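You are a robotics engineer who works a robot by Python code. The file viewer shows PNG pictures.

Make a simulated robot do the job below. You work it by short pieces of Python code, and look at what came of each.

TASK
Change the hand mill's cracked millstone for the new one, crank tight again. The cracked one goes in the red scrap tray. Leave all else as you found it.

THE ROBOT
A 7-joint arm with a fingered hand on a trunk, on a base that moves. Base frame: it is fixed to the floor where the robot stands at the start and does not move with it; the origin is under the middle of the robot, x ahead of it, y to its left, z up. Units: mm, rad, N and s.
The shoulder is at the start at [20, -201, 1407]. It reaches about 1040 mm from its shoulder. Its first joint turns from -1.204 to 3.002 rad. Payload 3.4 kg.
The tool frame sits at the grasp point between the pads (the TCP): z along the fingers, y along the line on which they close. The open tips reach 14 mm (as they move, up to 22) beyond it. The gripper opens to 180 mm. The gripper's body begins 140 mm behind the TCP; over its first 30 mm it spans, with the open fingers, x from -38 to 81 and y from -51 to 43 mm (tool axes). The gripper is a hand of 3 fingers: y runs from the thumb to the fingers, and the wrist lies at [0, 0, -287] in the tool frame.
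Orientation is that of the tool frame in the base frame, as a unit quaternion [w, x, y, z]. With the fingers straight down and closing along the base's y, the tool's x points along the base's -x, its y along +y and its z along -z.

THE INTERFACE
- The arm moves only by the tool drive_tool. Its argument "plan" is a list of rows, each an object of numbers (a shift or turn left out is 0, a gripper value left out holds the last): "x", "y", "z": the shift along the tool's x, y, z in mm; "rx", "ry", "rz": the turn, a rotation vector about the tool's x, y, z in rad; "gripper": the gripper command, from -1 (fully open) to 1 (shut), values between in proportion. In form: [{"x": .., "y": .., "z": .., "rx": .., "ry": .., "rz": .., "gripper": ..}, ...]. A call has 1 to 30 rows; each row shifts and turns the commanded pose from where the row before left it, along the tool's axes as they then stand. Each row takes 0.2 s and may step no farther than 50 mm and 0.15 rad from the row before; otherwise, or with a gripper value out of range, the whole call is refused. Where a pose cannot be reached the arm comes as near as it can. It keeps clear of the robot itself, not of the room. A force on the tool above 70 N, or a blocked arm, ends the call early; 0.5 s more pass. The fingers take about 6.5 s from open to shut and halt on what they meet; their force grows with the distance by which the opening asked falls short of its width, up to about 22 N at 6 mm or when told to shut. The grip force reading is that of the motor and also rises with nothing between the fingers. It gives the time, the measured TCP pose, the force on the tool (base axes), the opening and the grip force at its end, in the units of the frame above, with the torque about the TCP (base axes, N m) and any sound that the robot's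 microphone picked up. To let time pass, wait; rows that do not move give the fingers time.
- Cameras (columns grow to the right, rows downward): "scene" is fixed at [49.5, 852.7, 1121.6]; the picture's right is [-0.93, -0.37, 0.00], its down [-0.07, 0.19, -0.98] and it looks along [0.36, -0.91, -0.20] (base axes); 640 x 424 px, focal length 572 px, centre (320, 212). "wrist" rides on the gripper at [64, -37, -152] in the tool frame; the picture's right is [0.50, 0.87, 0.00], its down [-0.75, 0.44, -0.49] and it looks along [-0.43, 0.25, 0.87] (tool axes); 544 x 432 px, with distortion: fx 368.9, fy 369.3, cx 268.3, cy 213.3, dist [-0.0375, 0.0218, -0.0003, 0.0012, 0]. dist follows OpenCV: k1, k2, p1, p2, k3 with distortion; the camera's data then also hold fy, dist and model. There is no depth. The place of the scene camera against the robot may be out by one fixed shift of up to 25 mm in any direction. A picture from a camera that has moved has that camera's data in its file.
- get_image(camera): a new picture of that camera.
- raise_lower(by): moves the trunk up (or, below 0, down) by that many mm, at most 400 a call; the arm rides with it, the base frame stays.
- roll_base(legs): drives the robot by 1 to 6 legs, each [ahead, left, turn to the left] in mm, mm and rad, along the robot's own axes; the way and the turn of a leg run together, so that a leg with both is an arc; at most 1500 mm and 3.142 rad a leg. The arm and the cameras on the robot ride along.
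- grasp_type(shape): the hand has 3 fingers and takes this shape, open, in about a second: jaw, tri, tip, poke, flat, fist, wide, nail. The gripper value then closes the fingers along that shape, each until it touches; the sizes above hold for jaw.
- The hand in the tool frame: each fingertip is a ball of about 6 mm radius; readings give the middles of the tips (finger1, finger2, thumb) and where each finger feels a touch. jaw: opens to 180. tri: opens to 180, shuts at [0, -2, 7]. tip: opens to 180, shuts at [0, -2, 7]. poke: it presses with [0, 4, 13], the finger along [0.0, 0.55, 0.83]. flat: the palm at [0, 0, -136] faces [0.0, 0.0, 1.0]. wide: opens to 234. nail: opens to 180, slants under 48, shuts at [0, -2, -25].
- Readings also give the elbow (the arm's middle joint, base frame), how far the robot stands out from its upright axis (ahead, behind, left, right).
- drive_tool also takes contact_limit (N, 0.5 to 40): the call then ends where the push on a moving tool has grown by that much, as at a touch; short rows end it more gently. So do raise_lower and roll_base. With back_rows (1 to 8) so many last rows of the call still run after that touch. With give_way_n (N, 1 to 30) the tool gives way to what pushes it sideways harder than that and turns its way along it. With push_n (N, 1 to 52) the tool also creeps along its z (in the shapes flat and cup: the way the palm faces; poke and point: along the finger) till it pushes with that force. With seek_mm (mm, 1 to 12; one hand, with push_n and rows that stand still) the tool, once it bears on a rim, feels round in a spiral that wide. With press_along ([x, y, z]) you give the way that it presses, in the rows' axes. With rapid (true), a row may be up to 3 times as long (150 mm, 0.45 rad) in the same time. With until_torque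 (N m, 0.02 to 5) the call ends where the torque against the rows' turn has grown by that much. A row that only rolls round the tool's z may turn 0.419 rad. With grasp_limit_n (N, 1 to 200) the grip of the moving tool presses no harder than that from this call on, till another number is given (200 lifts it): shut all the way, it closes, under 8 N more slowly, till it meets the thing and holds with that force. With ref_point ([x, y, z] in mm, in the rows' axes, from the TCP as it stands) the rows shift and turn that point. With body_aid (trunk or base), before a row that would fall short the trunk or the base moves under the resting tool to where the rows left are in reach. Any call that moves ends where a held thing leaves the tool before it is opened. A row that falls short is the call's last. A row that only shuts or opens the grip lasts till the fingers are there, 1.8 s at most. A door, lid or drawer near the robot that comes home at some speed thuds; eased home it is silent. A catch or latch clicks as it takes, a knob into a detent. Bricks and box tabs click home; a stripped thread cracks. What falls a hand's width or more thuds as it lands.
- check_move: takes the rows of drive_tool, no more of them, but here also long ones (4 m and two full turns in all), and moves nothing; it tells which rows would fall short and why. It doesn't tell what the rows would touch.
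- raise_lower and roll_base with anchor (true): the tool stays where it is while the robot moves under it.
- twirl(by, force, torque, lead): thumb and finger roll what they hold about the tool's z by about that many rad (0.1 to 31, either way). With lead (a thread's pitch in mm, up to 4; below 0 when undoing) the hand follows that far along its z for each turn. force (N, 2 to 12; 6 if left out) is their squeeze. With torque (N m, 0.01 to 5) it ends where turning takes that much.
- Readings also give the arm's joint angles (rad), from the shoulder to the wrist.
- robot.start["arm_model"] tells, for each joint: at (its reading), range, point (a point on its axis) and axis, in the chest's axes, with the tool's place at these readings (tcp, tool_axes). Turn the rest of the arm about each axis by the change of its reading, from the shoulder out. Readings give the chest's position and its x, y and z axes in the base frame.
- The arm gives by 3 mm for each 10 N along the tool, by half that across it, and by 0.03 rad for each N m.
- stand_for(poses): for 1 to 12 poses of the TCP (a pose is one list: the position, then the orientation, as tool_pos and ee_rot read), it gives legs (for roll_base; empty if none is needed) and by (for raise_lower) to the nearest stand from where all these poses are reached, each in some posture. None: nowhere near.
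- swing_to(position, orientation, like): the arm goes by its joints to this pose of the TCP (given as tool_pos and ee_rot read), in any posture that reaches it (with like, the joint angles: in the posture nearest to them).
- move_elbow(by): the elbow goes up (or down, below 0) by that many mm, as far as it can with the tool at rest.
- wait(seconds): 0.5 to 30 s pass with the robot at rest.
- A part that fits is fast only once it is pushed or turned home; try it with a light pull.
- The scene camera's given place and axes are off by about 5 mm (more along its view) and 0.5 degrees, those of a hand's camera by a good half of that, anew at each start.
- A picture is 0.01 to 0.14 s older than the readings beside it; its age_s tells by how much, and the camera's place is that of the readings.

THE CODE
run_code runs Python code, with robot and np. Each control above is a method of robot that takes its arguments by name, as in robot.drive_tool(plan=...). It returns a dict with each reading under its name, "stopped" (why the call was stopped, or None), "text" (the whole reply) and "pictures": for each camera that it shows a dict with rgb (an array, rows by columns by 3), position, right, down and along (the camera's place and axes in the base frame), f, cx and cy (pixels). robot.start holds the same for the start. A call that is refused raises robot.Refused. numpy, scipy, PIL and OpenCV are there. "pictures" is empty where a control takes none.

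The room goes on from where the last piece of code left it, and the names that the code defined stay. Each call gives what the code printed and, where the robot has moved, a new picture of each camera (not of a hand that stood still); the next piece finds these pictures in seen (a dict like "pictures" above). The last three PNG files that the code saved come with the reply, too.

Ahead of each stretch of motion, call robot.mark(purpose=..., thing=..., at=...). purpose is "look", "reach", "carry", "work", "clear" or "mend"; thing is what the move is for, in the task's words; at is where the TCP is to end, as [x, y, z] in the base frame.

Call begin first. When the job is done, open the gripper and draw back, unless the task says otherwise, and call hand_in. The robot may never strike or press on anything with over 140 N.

Request:
begin()

```text
The code runs in /workdir/runs/start0.
clock: 0.0
tool_pos: [124.8, 246.6, 1155.6]
ee_rot: [-0.001, 0.0, 1.0, 0.0]
wrist_force: [-0.6, 0.4, 0.0]
wrist_torque: [0.02, 0.02, -0.03]
opening: 179.9
finger_force: 0.0
shape: jaw
fingertips: [[82.8, 47.9, 6.6], [-83.4, 47.9, 7.1], [-0.4, -95.9, 6.6]]
joint angles: [1.67, -0.405, -1.517, 1.798, -1.48, 1.566, -2.508]
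elbow: [360.0, -20.5, 1441.8]
trunk travel left (down, up): [-513.0, 30.0]
robot x, y, heading: [-3.0, 1.5, -0.002]
stands out: [438.0, 256.0, 331.0, 278.0]
chest position: [3.6, -0.6, 1407.0]
chest axes: [[1.0, 0.0, -0.0027], [0.0, 1.0, 0.0], [0.0027, 0.0, 1.0]]
at 0 s; pictures: scene, wrist
```

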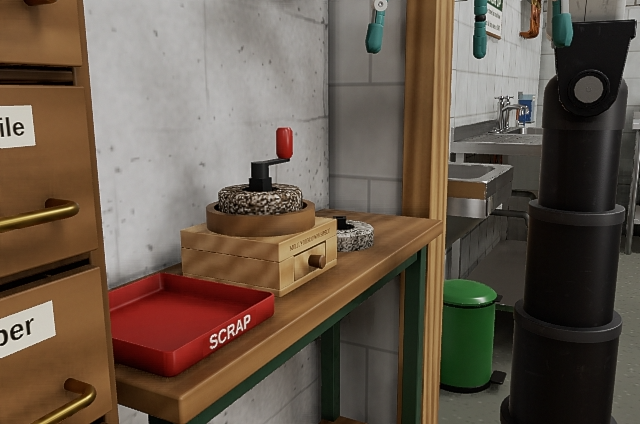

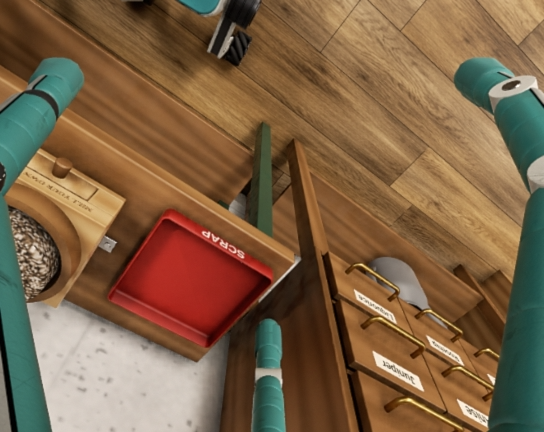

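```python
from PIL import Image
import json
s=robot.start
print({k:v for k,v in s.items() if k not in('pictures','text')})
for c,p in s['pictures'].items():
    print(c,{k:v for k,v in p.items() if k!='rgb'})
im=Image.fromarray(s['pictures']['scene']['rgb'])
im.crop((170,110,410,310)).resize((1440,1200),Image.LANCZOS).save('a.png')
Image.fromarray(s['pictures']['wrist']['rgb']).resize((1360,1080),Image.LANCZOS).save('b.png')
```

```text
{'stopped': None, 'clock': 0.0, 'tool_pos': [124.8, 246.6, 1155.6], 'ee_rot': [-0.001, 0.0, 1.0, 0.0], 'wrist_force': [-0.6, 0.4, 0.0], 'wrist_torque': [0.02, 0.02, -0.03], 'opening': 179.9, 'finger_force': 0.0, 'shape': 'jaw', 'fingertips': [[82.8, 47.9, 6.6], [-83.4, 47.9, 7.1], [-0.4, -95.9, 6.6]], 'joint angles': [1.67, -0.405, -1.517, 1.798, -1.48, 1.566, -2.508], 'elbow': [360.0, -20.5, 1441.8], 'trunk travel left (down, up)': [-513.0, 30.0], 'robot x, y, heading': [-3.0, 1.5, -0.002], 'stands out': [438.0, 256.0, 331.0, 278.0], 'chest position': [3.6, -0.6, 1407.0], 'chest axes': [[1.0, 0.0, -0.0027], [0.0, 1.0, 0.0], [0.0027, 0.0, 1.0]], 'arm_model': {'at': [1.66958, -0.40457, -1.51756, 1.79751, -1.48056, 1.56521, -2.50839], 'range': [[-1.15192, 2.96706], [-0.40143, 2.56563], [-2.56563, 2.56563], [0.03491, 2.51327], [-2.86234, 2.86234], [-2.00713, 2.00713], [-3.00197, 3.00197]], 'point': [[17.1, -126.0, 0.6], [17.1, -201.0, 0.6], [122.7, -155.5, 11.3], [356.3, -20.0, 36.6], [314.8, 90.5, 38.7], [118.3, 245.9, 36.6], [118.5, 245.9, -18.4]], 'axis': [[0.0, -1.0, 0.0], [0.1007, 0.0, -0.9949], [0.9146, 0.3937, 0.0925], [-0.0797, -0.0489, 0.9956], [-0.5919, 0.806, -0.0077], [-0.806, -0.5919, -0.0031], [0.0038, 0.0001, -1.0]], 'slides': [False, False, False, False, False, False, False], 'tcp': [119.4, 246.0, -250.6], 'tool_axes': [[-1.0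, -0.0002, -0.0038], [-0.0003, 1.0, 0.0001], [0.0038, 0.0001, -1.0]]}}
scene {'position': array([  49.5,  852.7, 1121.6]), 'right': array([-0.9299, -0.3679,  0.    ]), 'down': array([-0.0742,  0.1876, -0.9794]), 'along': array([ 0.3603, -0.9107, -0.2017]), 'f': 572.3, 'cx': 320.0, 'cy': 212.0, 'age_s': 0.065}
wrist {'position': array([  60.3,  209.6, 1308.4]), 'right': array([-5.00e-01,  8.66e-01, -3.00e-04]), 'down': array([0.7543, 0.4357, 0.4911]), 'along': array([ 0.4255,  0.2453, -0.8711]), 'f': 368.9, 'cx': 268.3, 'cy': 213.3, 'fy': 369.3, 'dist': array([-0.0375,  0.0218, -0.0003,  0.0012,  0.    ]), 'model': 'radial', 'age_s': 0.039}
at 0 s; pictures: a.png, b.png
```

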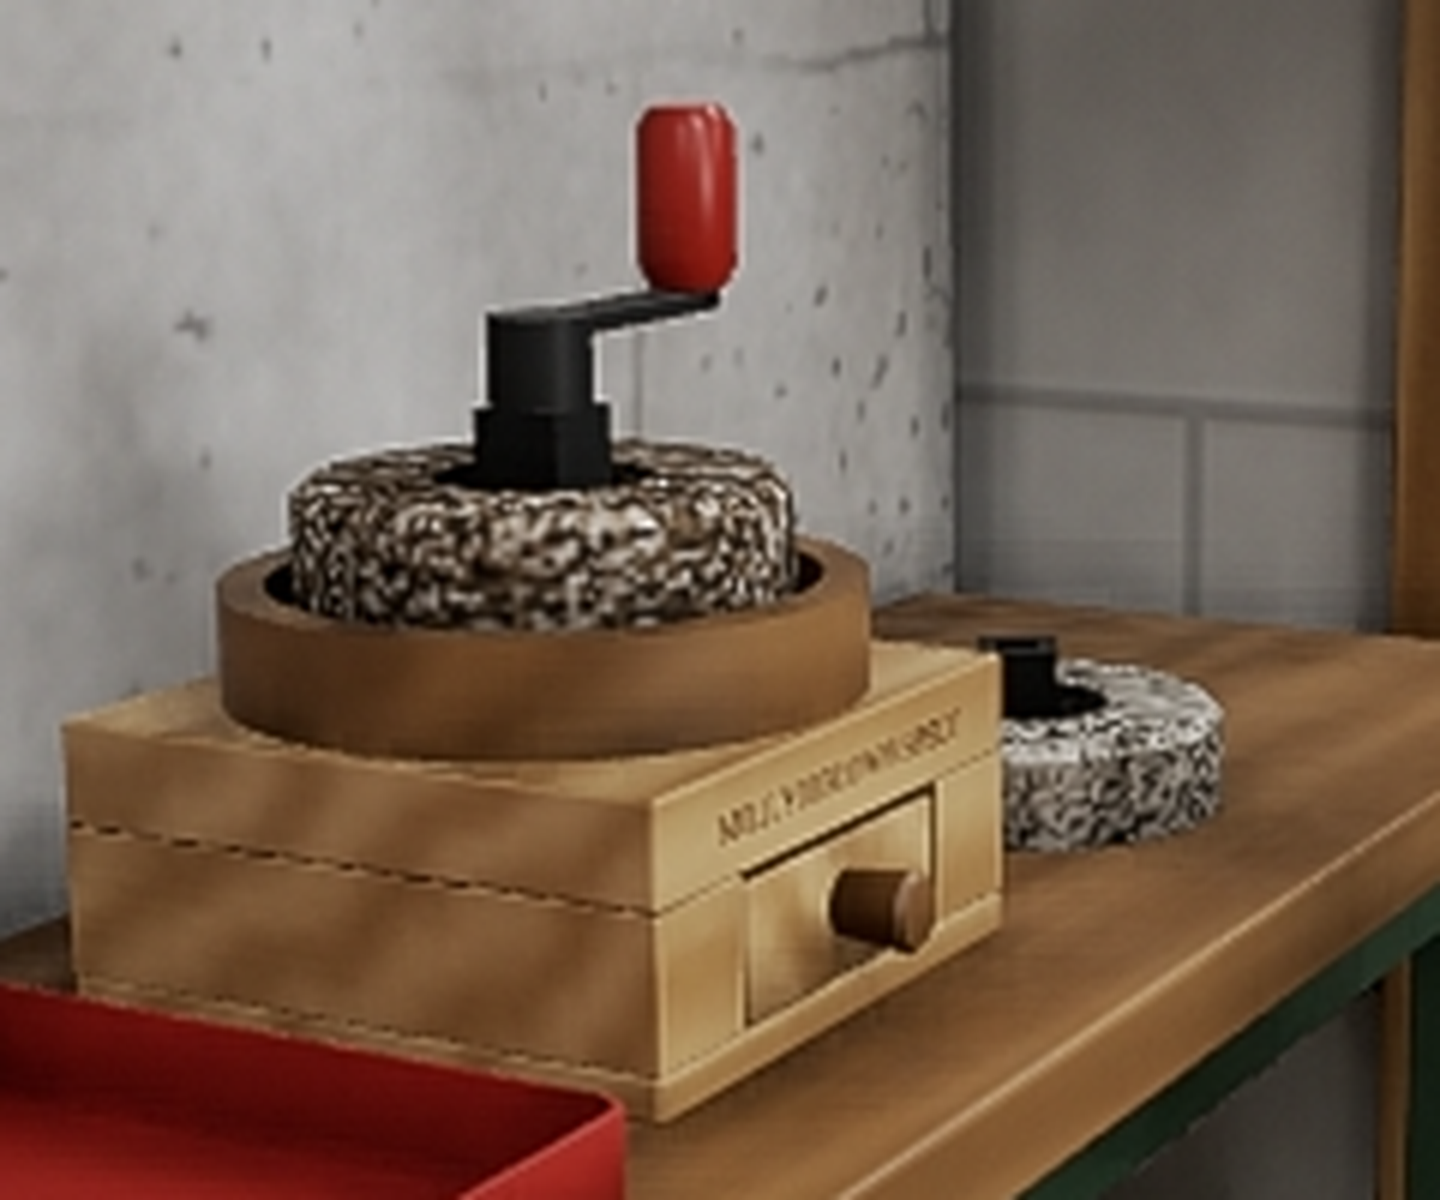

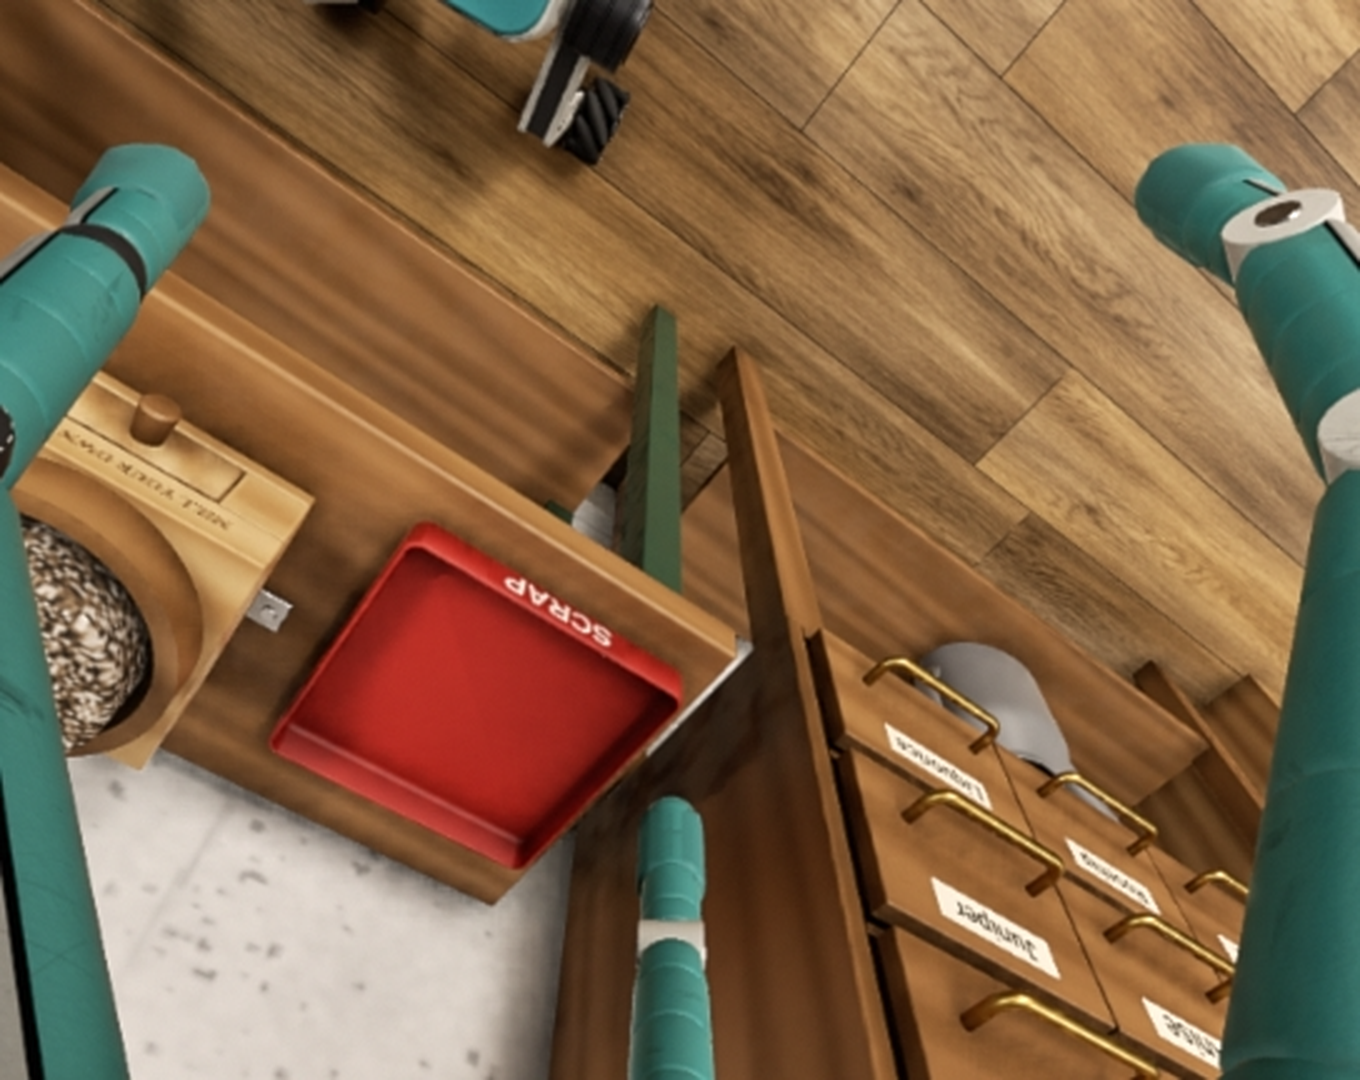

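```python
import cv2
from scipy.spatial.transform import Rotation as R
def ray(p,u,v):
    if 'dist' in p:
        K=np.array([[p['f'],0,p['cx']],[0,p['fy'],p['cy']],[0,0,1]])
        x,y=cv2.undistortPoints(np.array([[[u,v]]],float),K,np.array(p['dist']))[0,0]
    else:
        x,y=(u-p['cx'])/p['f'],(v-p['cy'])/p['f']
    d=x*np.array(p['right'])+y*np.array(p['down'])+np.array(p['along'])
    return np.array(p['position'],float),d/np.linalg.norm(d)
def proj(p,X):
    d=np.array(X,float)-p['position']
    c=np.array([d@p['right'],d@p['down'],d@p['along']])
    if 'dist' in p:
        K=np.array([[p['f'],0,p['cx']],[0,p['fy'],p['cy']],[0,0,1]])
        return cv2.projectPoints(c.reshape(1,1,3),np.zeros(3),np.zeros(3),K,np.array(p['dist']))[0][0,0]
    return np.array([p['cx']+p['f']*c[0]/c[2],p['cy']+p['f']*c[1]/c[2]])
def tri(*obs):
    A=np.zeros((3,3));b=np.zeros(3);rs=[]
    for p,u,v in obs:
        o,d=ray(p,u,v);M=np.eye(3)-np.outer(d,d);A+=M;b+=M@o;rs.append((o,M))
    X=np.linalg.solve(A,b)
    return X.round(1),[round(float(np.linalg.norm(M@(X-o))),1) for o,M in rs]
def onz(p,u,v,z):
    o,d=ray(p,u,v);return (o+d*(z-o[2])/d[2]).round(1)
def crop(p,box,k,name):
    im=Image.fromarray(p['rgb']).crop(box);im.resize((im.width*k,im.height*k),Image.LANCZOS).save(name)
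S0=s['pictures']['scene'];W0=s['pictures']['wrist']
print('box bottom',tri((S0,280,296.3),(W0,125.6,198.4)))
print('box top',tri((S0,278.8,243),(W0,108.4,226.5)))
print('box top back',tri((S0,180.3,230),(W0,56.5,307)))
print('tray top front right',tri((S0,273,293),(W0,163,215)))
print('tray top front left',tri((S0,172,352),(W0,271,281)))
print('tray top back right',tri((S0,160,273),(W0,108.5,298)))
print('table corner',tri((S0,180,396),(W0,294,261)))
crop(S0,(90,200,460,424),4,'a.png')
```

```text
box bottom (array([381.4, 152.3, 835.8]), [7.1, 7.1])
box top (array([379.8, 156.4, 914.6]), [7.8, 7.8])
box top back (array([559.9, 132. , 910.4]), [8.4, 8.4])
tray top front right (array([363.1, 210.6, 862.2]), [7.5, 7.5])
tray top front left (array([386.8, 401.8, 860.8]), [4.5, 4.5])
tray top back right (array([556.4, 191.9, 860. ]), [7.9, 7.9])
table corner (array([358. , 427.5, 829.6]), [7.3, 7.3])
at 0 s; pictures: a.png
```

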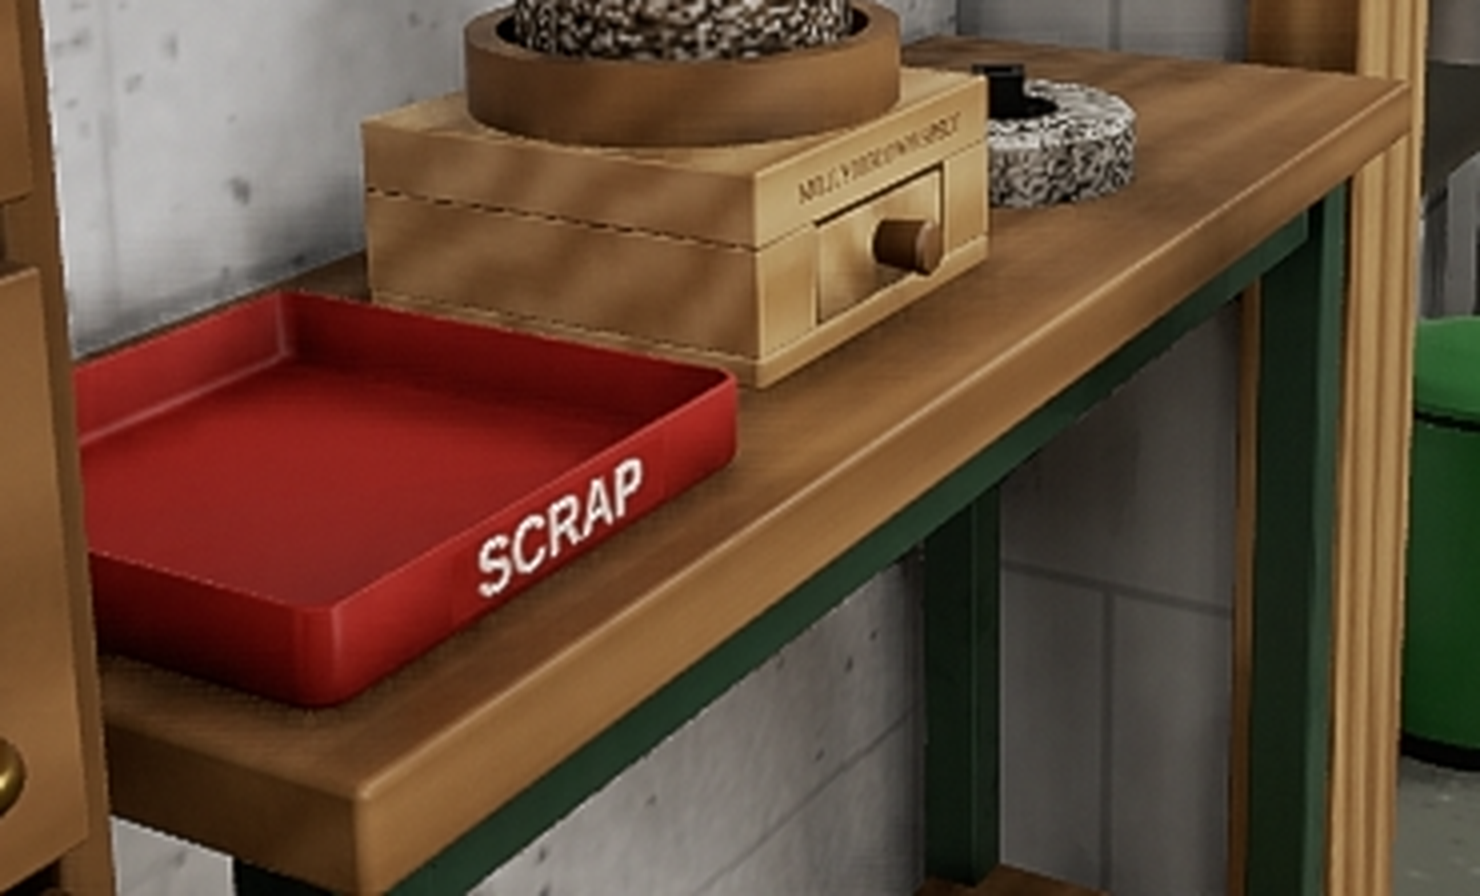

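```python
for nm,uv,z in [('box fl top',(278.8,243),914),('box fr top',(336.3,219),914),('box bl top',(180.3,230),914),('table fr',(442,221),830),('table br',(325,209),830),('table fl',(180,396),830),('new stone front base',(345,251.5),830),('new boss top',(339.5,216.5),885)]:
    print(nm,onz(S0,*uv,z))
for nm,uv,z in [('table bl',(198,361),830),('table back',(66,300),830),('table fl',(294,261),830),('table front',(0,72),830),('box fl',(125.6,198.4),830),('box fl top',(108.4,226.5),912),('box bl top',(56.5,307),912)]:
    print('W',nm,onz(W0,*uv,z))
def ony(p,u,v,y):
    o,d=ray(p,u,v);return (o+d*(y-o[1])/d[1]).round(1)
for nm,uv in [('hub top',(260,162.5)),('hub bottom',(260,177.7)),('boss bottom',(260.3,189.3)),('stone l',(218.3,193)),('stone r',(302.5,193)),('hub l',(251,170)),('hub r',(269,170)),('ring l',(206,207)),('ring r',(315.3,205))]:
    print(nm,ony(S0,*uv,53))
for y in (53,30,10,0):
    print('knob',ony(S0,284.5,127.3,y),ony(S0,284.5,158.5,y))
```

```text
box fl top [394.4 140.4 914. ]
box fr top [372.9 -40.  914. ]
box bl top [571.8 125.  914. ]
table fr [ 265.6 -471.9  830. ]
table br [ 572.5 -504.5  830. ]
table fl [367.8 423.5 830. ]
new stone front base [ 390.1 -136.8  830. ]
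new boss top [ 420.1 -188.8  885. ]
W table bl [647.  390.4 830. ]
W table back [620.2 125.7 830. ]
W table fl [349.5 424.  830. ]
W table front [286.6 -45.3 830. ]
W box fl [376.9 150.8 830. ]
W box fl top [372.1 155.1 912. ]
W box bl top [545.1 131.4 912. ]
hub top [ 467.4   53.  1016.3]
hub bottom [468.   53.  992.1]
boss bottom [467.9  53.  973.6]
stone l [545.4  53.  962.7]
stone r [394.9  53.  972.2]
hub l [ 483.7   53.  1003.6]
hub r [ 451.8   53.  1005.2]
ring l [570.1  53.  937.5]
ring r [373.6  53.  954.9]
knob [ 424.1   53.  1072. ] [ 424.8   53.  1024.3]
knob [ 434.9   30.  1070.6] [ 435.6   30.  1021.5]
knob [ 444.3   10.  1069.4] [ 445.    10.  1019.1]
knob [ 449.     0.  1068.8] [ 449.7    0.  1017.9]
at 0 s; pictures: none, as the robot has not moved
```

```python
last=dict(s)
def Rq(q): return R.from_quat([q[1],q[2],q[3],q[0]])
def qof(r):
    q=r.as_quat();return [q[3],q[0],q[1],q[2]]
R0=R.from_quat([0,1,0,0])
def Rd(yaw_deg): return R.from_euler('z',yaw_deg,degrees=True)*R0
def gof(op): return float(np.clip(1-op/90.,-1,1))
def cur(): return np.array(last['tool_pos'],float),Rq(last['ee_rot'])
def rows_from(poses,start=None):
    p,r=start if start is not None else cur()
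    out=[]
    for P,Rr,g in poses:
        d=r.inv().apply(np.array(P,float)-p);w=(r.inv()*Rr).as_rotvec()
        row=dict(x=float(d[0]),y=float(d[1]),z=float(d[2]),rx=float(w[0]),ry=float(w[1]),rz=float(w[2]))
        if g is not None: row['gripper']=float(g)
        out.append(row);p,r=np.array(P,float),Rr
    return out
def path(pts,Rend=None,g=None,step=35,rstep=0.11,start=None,blend=30,n=None,rwin=(0,1)):
    p,r=start if start is not None else cur()
    Rend=r if Rend is None else Rend
    P=[p]+[np.array(x,float) for x in pts]
    dense=[P[0]]
    for i in range(1,len(P)-1):
        a,b,c=P[i-1],P[i],P[i+1]
        la,lc=np.linalg.norm(a-b),np.linalg.norm(c-b)
        A=b+(a-b)/la*min(blend,la/2);C=b+(c-b)/lc*min(blend,lc/2)
        for t in np.linspace(0,1,12): dense.append((1-t)**2*A+2*t*(1-t)*b+t*t*C)
    dense.append(P[-1]);dense=np.array(dense)
    L=np.r_[0,np.cumsum(np.linalg.norm(np.diff(dense,axis=0),axis=1))]
    w=(r.inv()*Rend).as_rotvec()
    if n is None: n=int(max(np.ceil(L[-1]/step),np.ceil(np.linalg.norm(w)/rstep/(rwin[1]-rwin[0])),1))+2
    v=np.minimum(1,np.minimum(np.arange(1,n+1),np.arange(n,0,-1))/3.)
    ts=np.cumsum(v)/v.sum()
    poses=[]
    for t in ts:
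        X=np.array([np.interp(t*L[-1],L,dense[:,k]) for k in range(3)])
        tr=np.clip((t-rwin[0])/(rwin[1]-rwin[0]),0,1)
        poses.append((X,r*R.from_rotvec(w*tr),g))
    return poses
def yawof(r):
    x=r.apply([0,1,0]);return np.degrees(np.arctan2(-x[0],x[1]))
def show(o):
    global last
    last=o
    print({k:o[k] for k in o if k not in('pictures','text','chest axes','stands out','trunk travel left (down, up)','robot x, y, heading','chest position')},'yaw',round(yawof(Rq(o['ee_rot'])),1))
    return o
def drive(rows,**kw): return show(robot.drive_tool(plan=rows,**kw))
rows=rows_from(path([(415,15,1150)],Rd(0),g=gof(120)))
print(robot.check_move(plan=rows))
```

```text
{'stopped': None, 'text': 'would fall short: row 9, 10, 11, 12 (row 9: joint 7 at its end (1 is at the shoulder); short by 14.0 mm and 0.0 rad; another posture of the arm reaches the last pose; with body_aid the robot looks for a place from which the rows are in reach)\nfingertips at the last pose, as now bent (base frame): [[331.0, 62.0, 1143.0], [497.0, 62.0, 1143.0], [414.0, -82.0, 1143.0]]', 'would fall short': 'row 9, 10, 11, 12 (row 9: joint 7 at its end (1 is at the shoulder); short by 14.0 mm and 0.0 rad; another posture of the arm reaches the last pose; with body_aid the robot looks for a place from which the rows are in reach)', 'fingertips at the last pose, as now bent (base frame)': [[331.0, 62.0, 1143.0], [497.0, 62.0, 1143.0], [414.0, -82.0, 1143.0]], 'pictures': {}}
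at 0 s; pictures: scene, wrist
```

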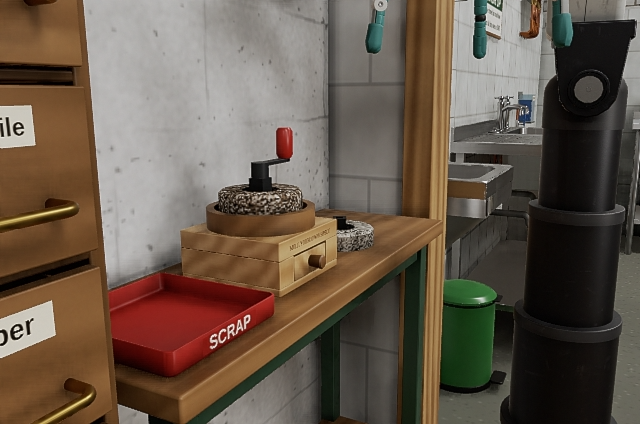

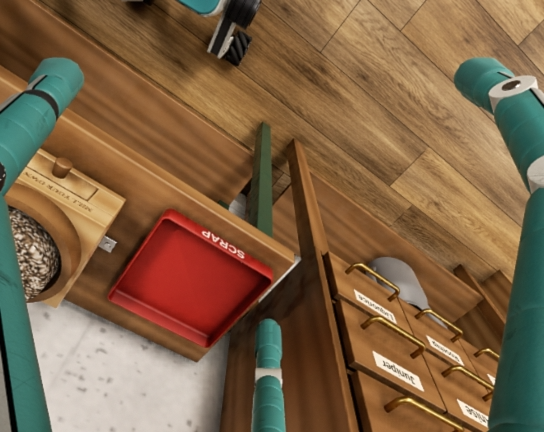

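```python
rows=rows_from(path([(415,25,1150)],Rd(-90),g=gof(130),rstep=0.12))
c=robot.check_move(plan=rows);print(len(rows),c['text'])
if 'row' not in str(c.get('would fall short','')):
    robot.mark(purpose='reach',thing='crank',at=[415,25,1150])
    o=drive(rows)
```

```text
16 every row is in reach
fingertips at the last pose, as now bent (base frame): [[461.0, 107.0, 1143.0], [461.0, -59.0, 1143.0], [317.0, 24.0, 1143.0]]
{'stopped': None, 'clock': 4.4, 'tool_pos': [411.7, 24.5, 1149.9], 'ee_rot': [0.0, 0.706, 0.708, 0.003], 'wrist_force': [0.5, -0.8, 0.3], 'wrist_torque': [0.03, 0.04, -0.03], 'opening': 128.8, 'finger_force': 0.0, 'shape': 'jaw', 'fingertips': [[62.1, 35.9, 7.1], [-62.1, 35.9, 7.0], [0.2, -70.5, 6.2]], 'joint angles': [1.649, 0.419, -1.58, 1.827, -1.503, 1.573, -1.738], 'elbow': [382.6, -326.8, 1434.1], "joints allow a turn about the tool's z of": [4.712, -1.222]} yaw -89.8
at 4 s; pictures: scene, wrist
```

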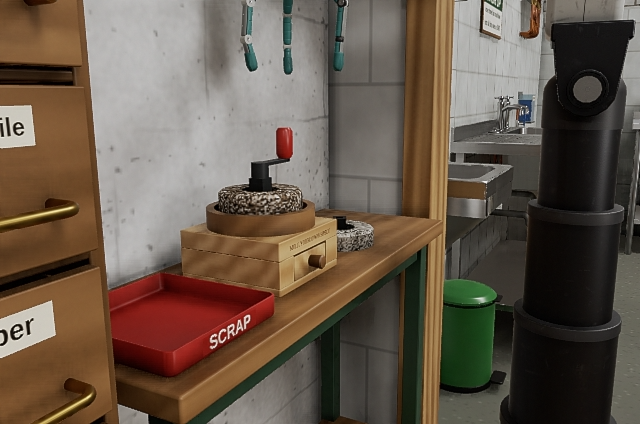

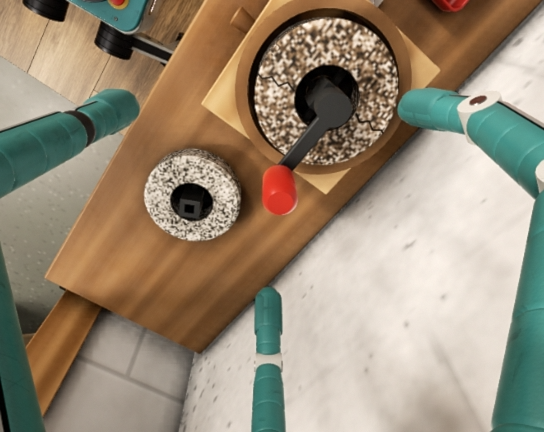

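```python
S1=seen['scene'];W1=seen['wrist']
crop(W1,(230,0,430,220),6,'a.png')
crop(W1,(135,140,255,250),10,'b.png')
crop(S1,(230,20,360,200),7,'c.png')
p,r=cur()
for t in last['fingertips']:
    X=p+r.apply(t);print(X.round(1),proj(S1,X).round(1),proj(W1,X).round(1))
p0=np.array(s['tool_pos']);r0=Rq(s['ee_rot'])
for t in s['fingertips']:
    X=p0+r0.apply(t);print(X.round(1),proj(S0,X).round(1),proj(W0,X).round(1))
print(last['text'])
```

```text
[ 447.5   86.7 1143.2] [259.6  79. ] [407.  107.5]
[ 447.8  -37.5 1142.8] [294.2  81.1] [263.6 298.3]
[ 341.2   24.5 1143.4] [342.4  79.2] [119.5 109.3]
[  42.   294.5 1149.2] [563.   61.9] [467.5  80.8]
[ 208.2  294.5 1148.3] [379.1  66.2] [267.7 328.6]
[ 125.2  150.7 1149. ] [482.7  69.9] [68.8 81.4]
clock: 4.4
tool_pos: [411.7, 24.5, 1149.9]
ee_rot: [0.0, 0.706, 0.708, 0.003]
wrist_force: [0.5, -0.8, 0.3]
wrist_torque: [0.03, 0.04, -0.03]
opening: 128.8
finger_force: 0.0
shape: jaw
fingertips: [[62.1, 35.9, 7.1], [-62.1, 35.9, 7.0], [0.2, -70.5, 6.2]]
joint angles: [1.649, 0.419, -1.58, 1.827, -1.503, 1.573, -1.738]
elbow: [382.6, -326.8, 1434.1]
joints allow a turn about the tool's z of: [4.712, -1.222]
trunk travel left (down, up): [-513.0, 30.0]
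robot x, y, heading: [-3.0, 1.5, -0.002]
stands out: [520.0, 256.0, 238.0, 393.0]
chest position: [3.5, -3.9, 1406.4]
chest axes: [[1.0, 0.0, -0.0037], [0.0, 1.0, 0.0027], [0.0037, -0.0027, 1.0]]
at 4 s; pictures: a.png, b.png, c.png
```

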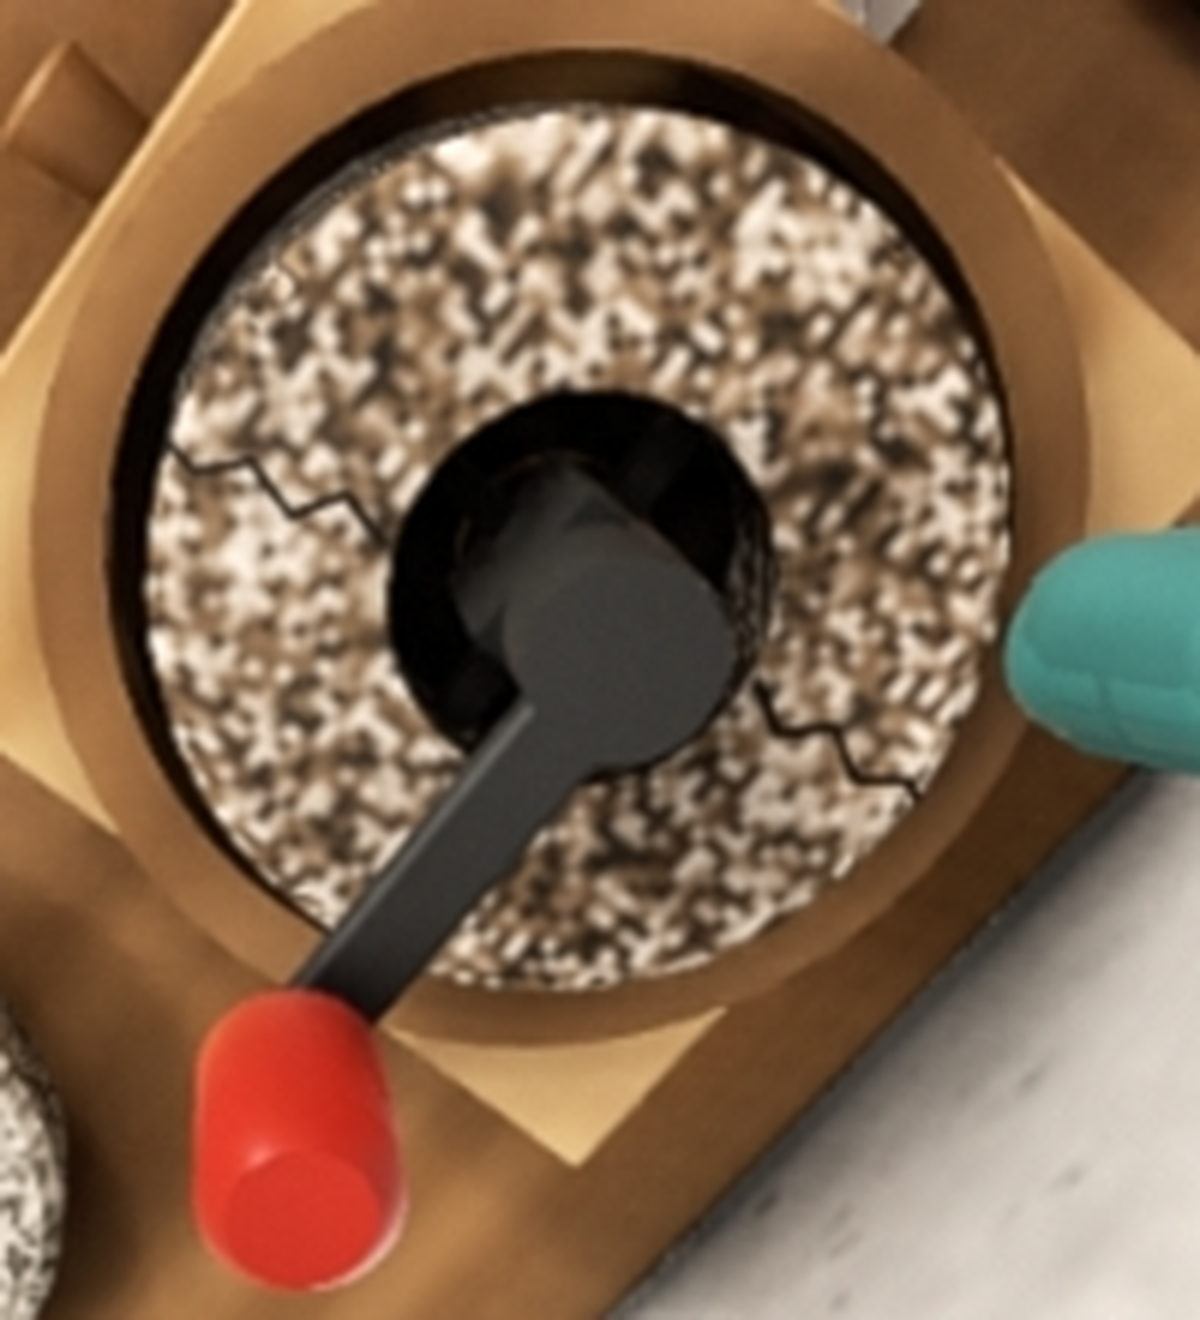

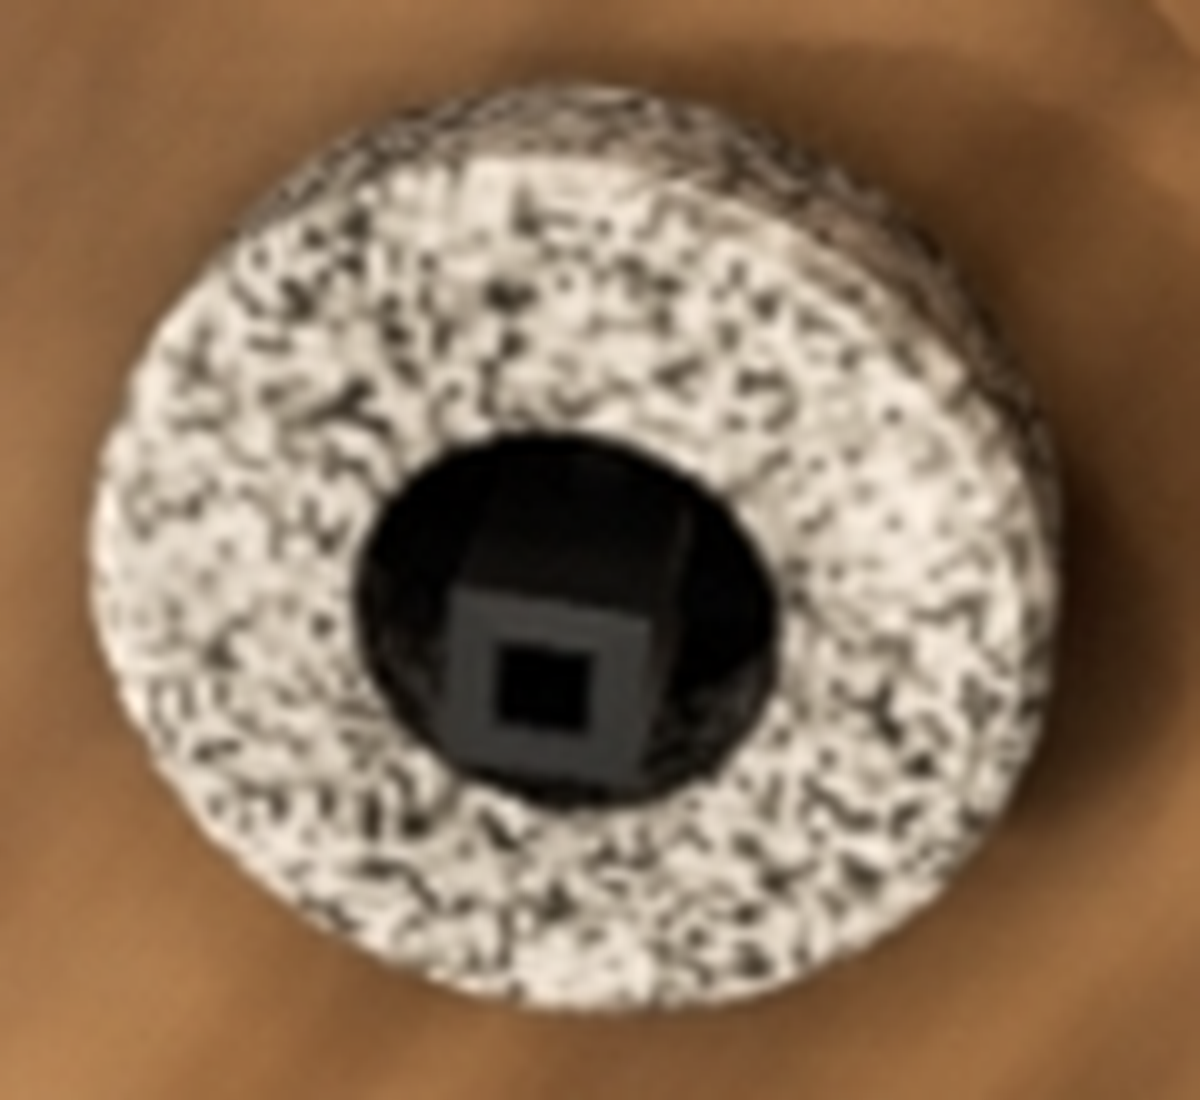

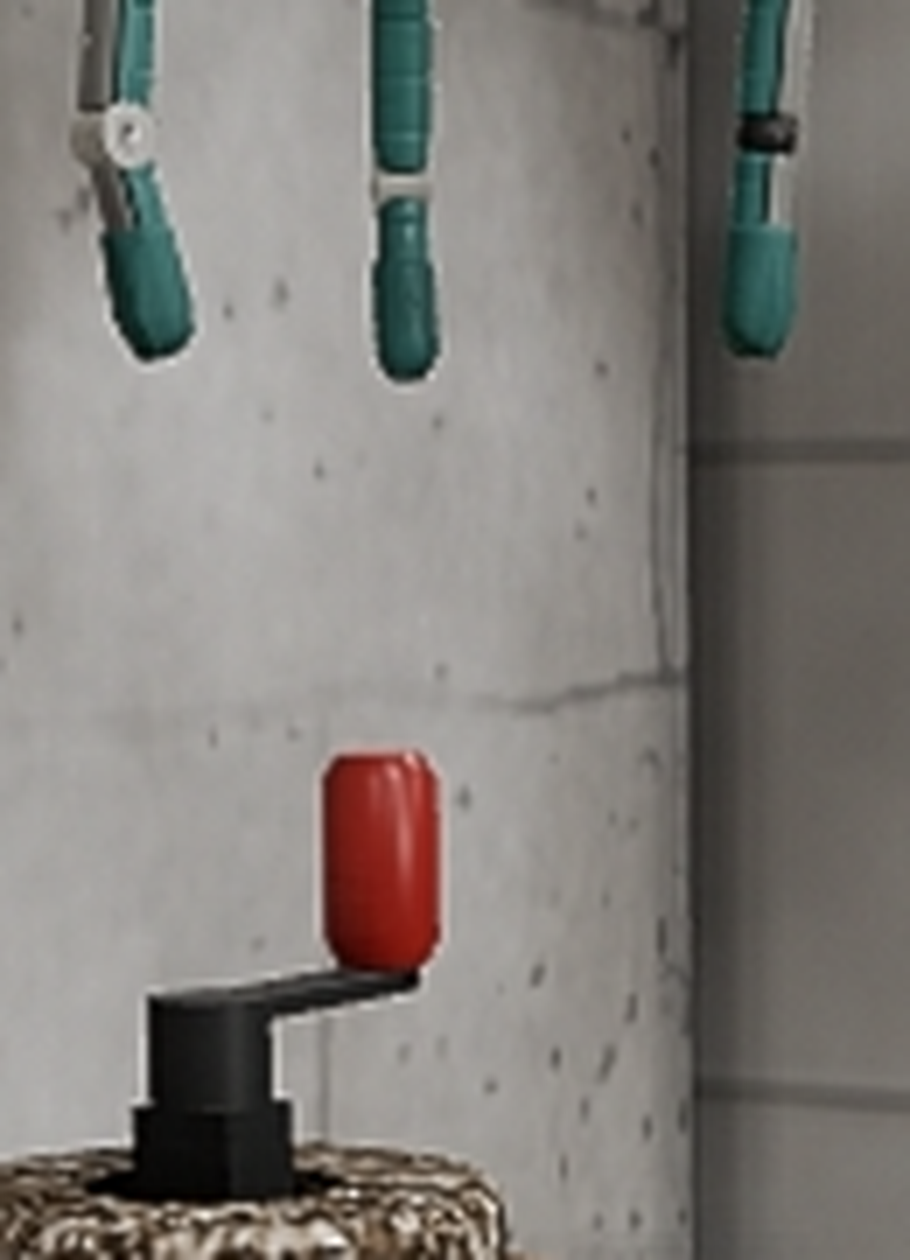

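```python
crop(S0,(355,10,585,70),6,'a.png')
crop(W1,(0,0,544,432),3,'b.png')
crop(W0,(0,130,320,380),5,'c.png')
```

```text
at 4 s; pictures: a.png, b.png, c.png
```

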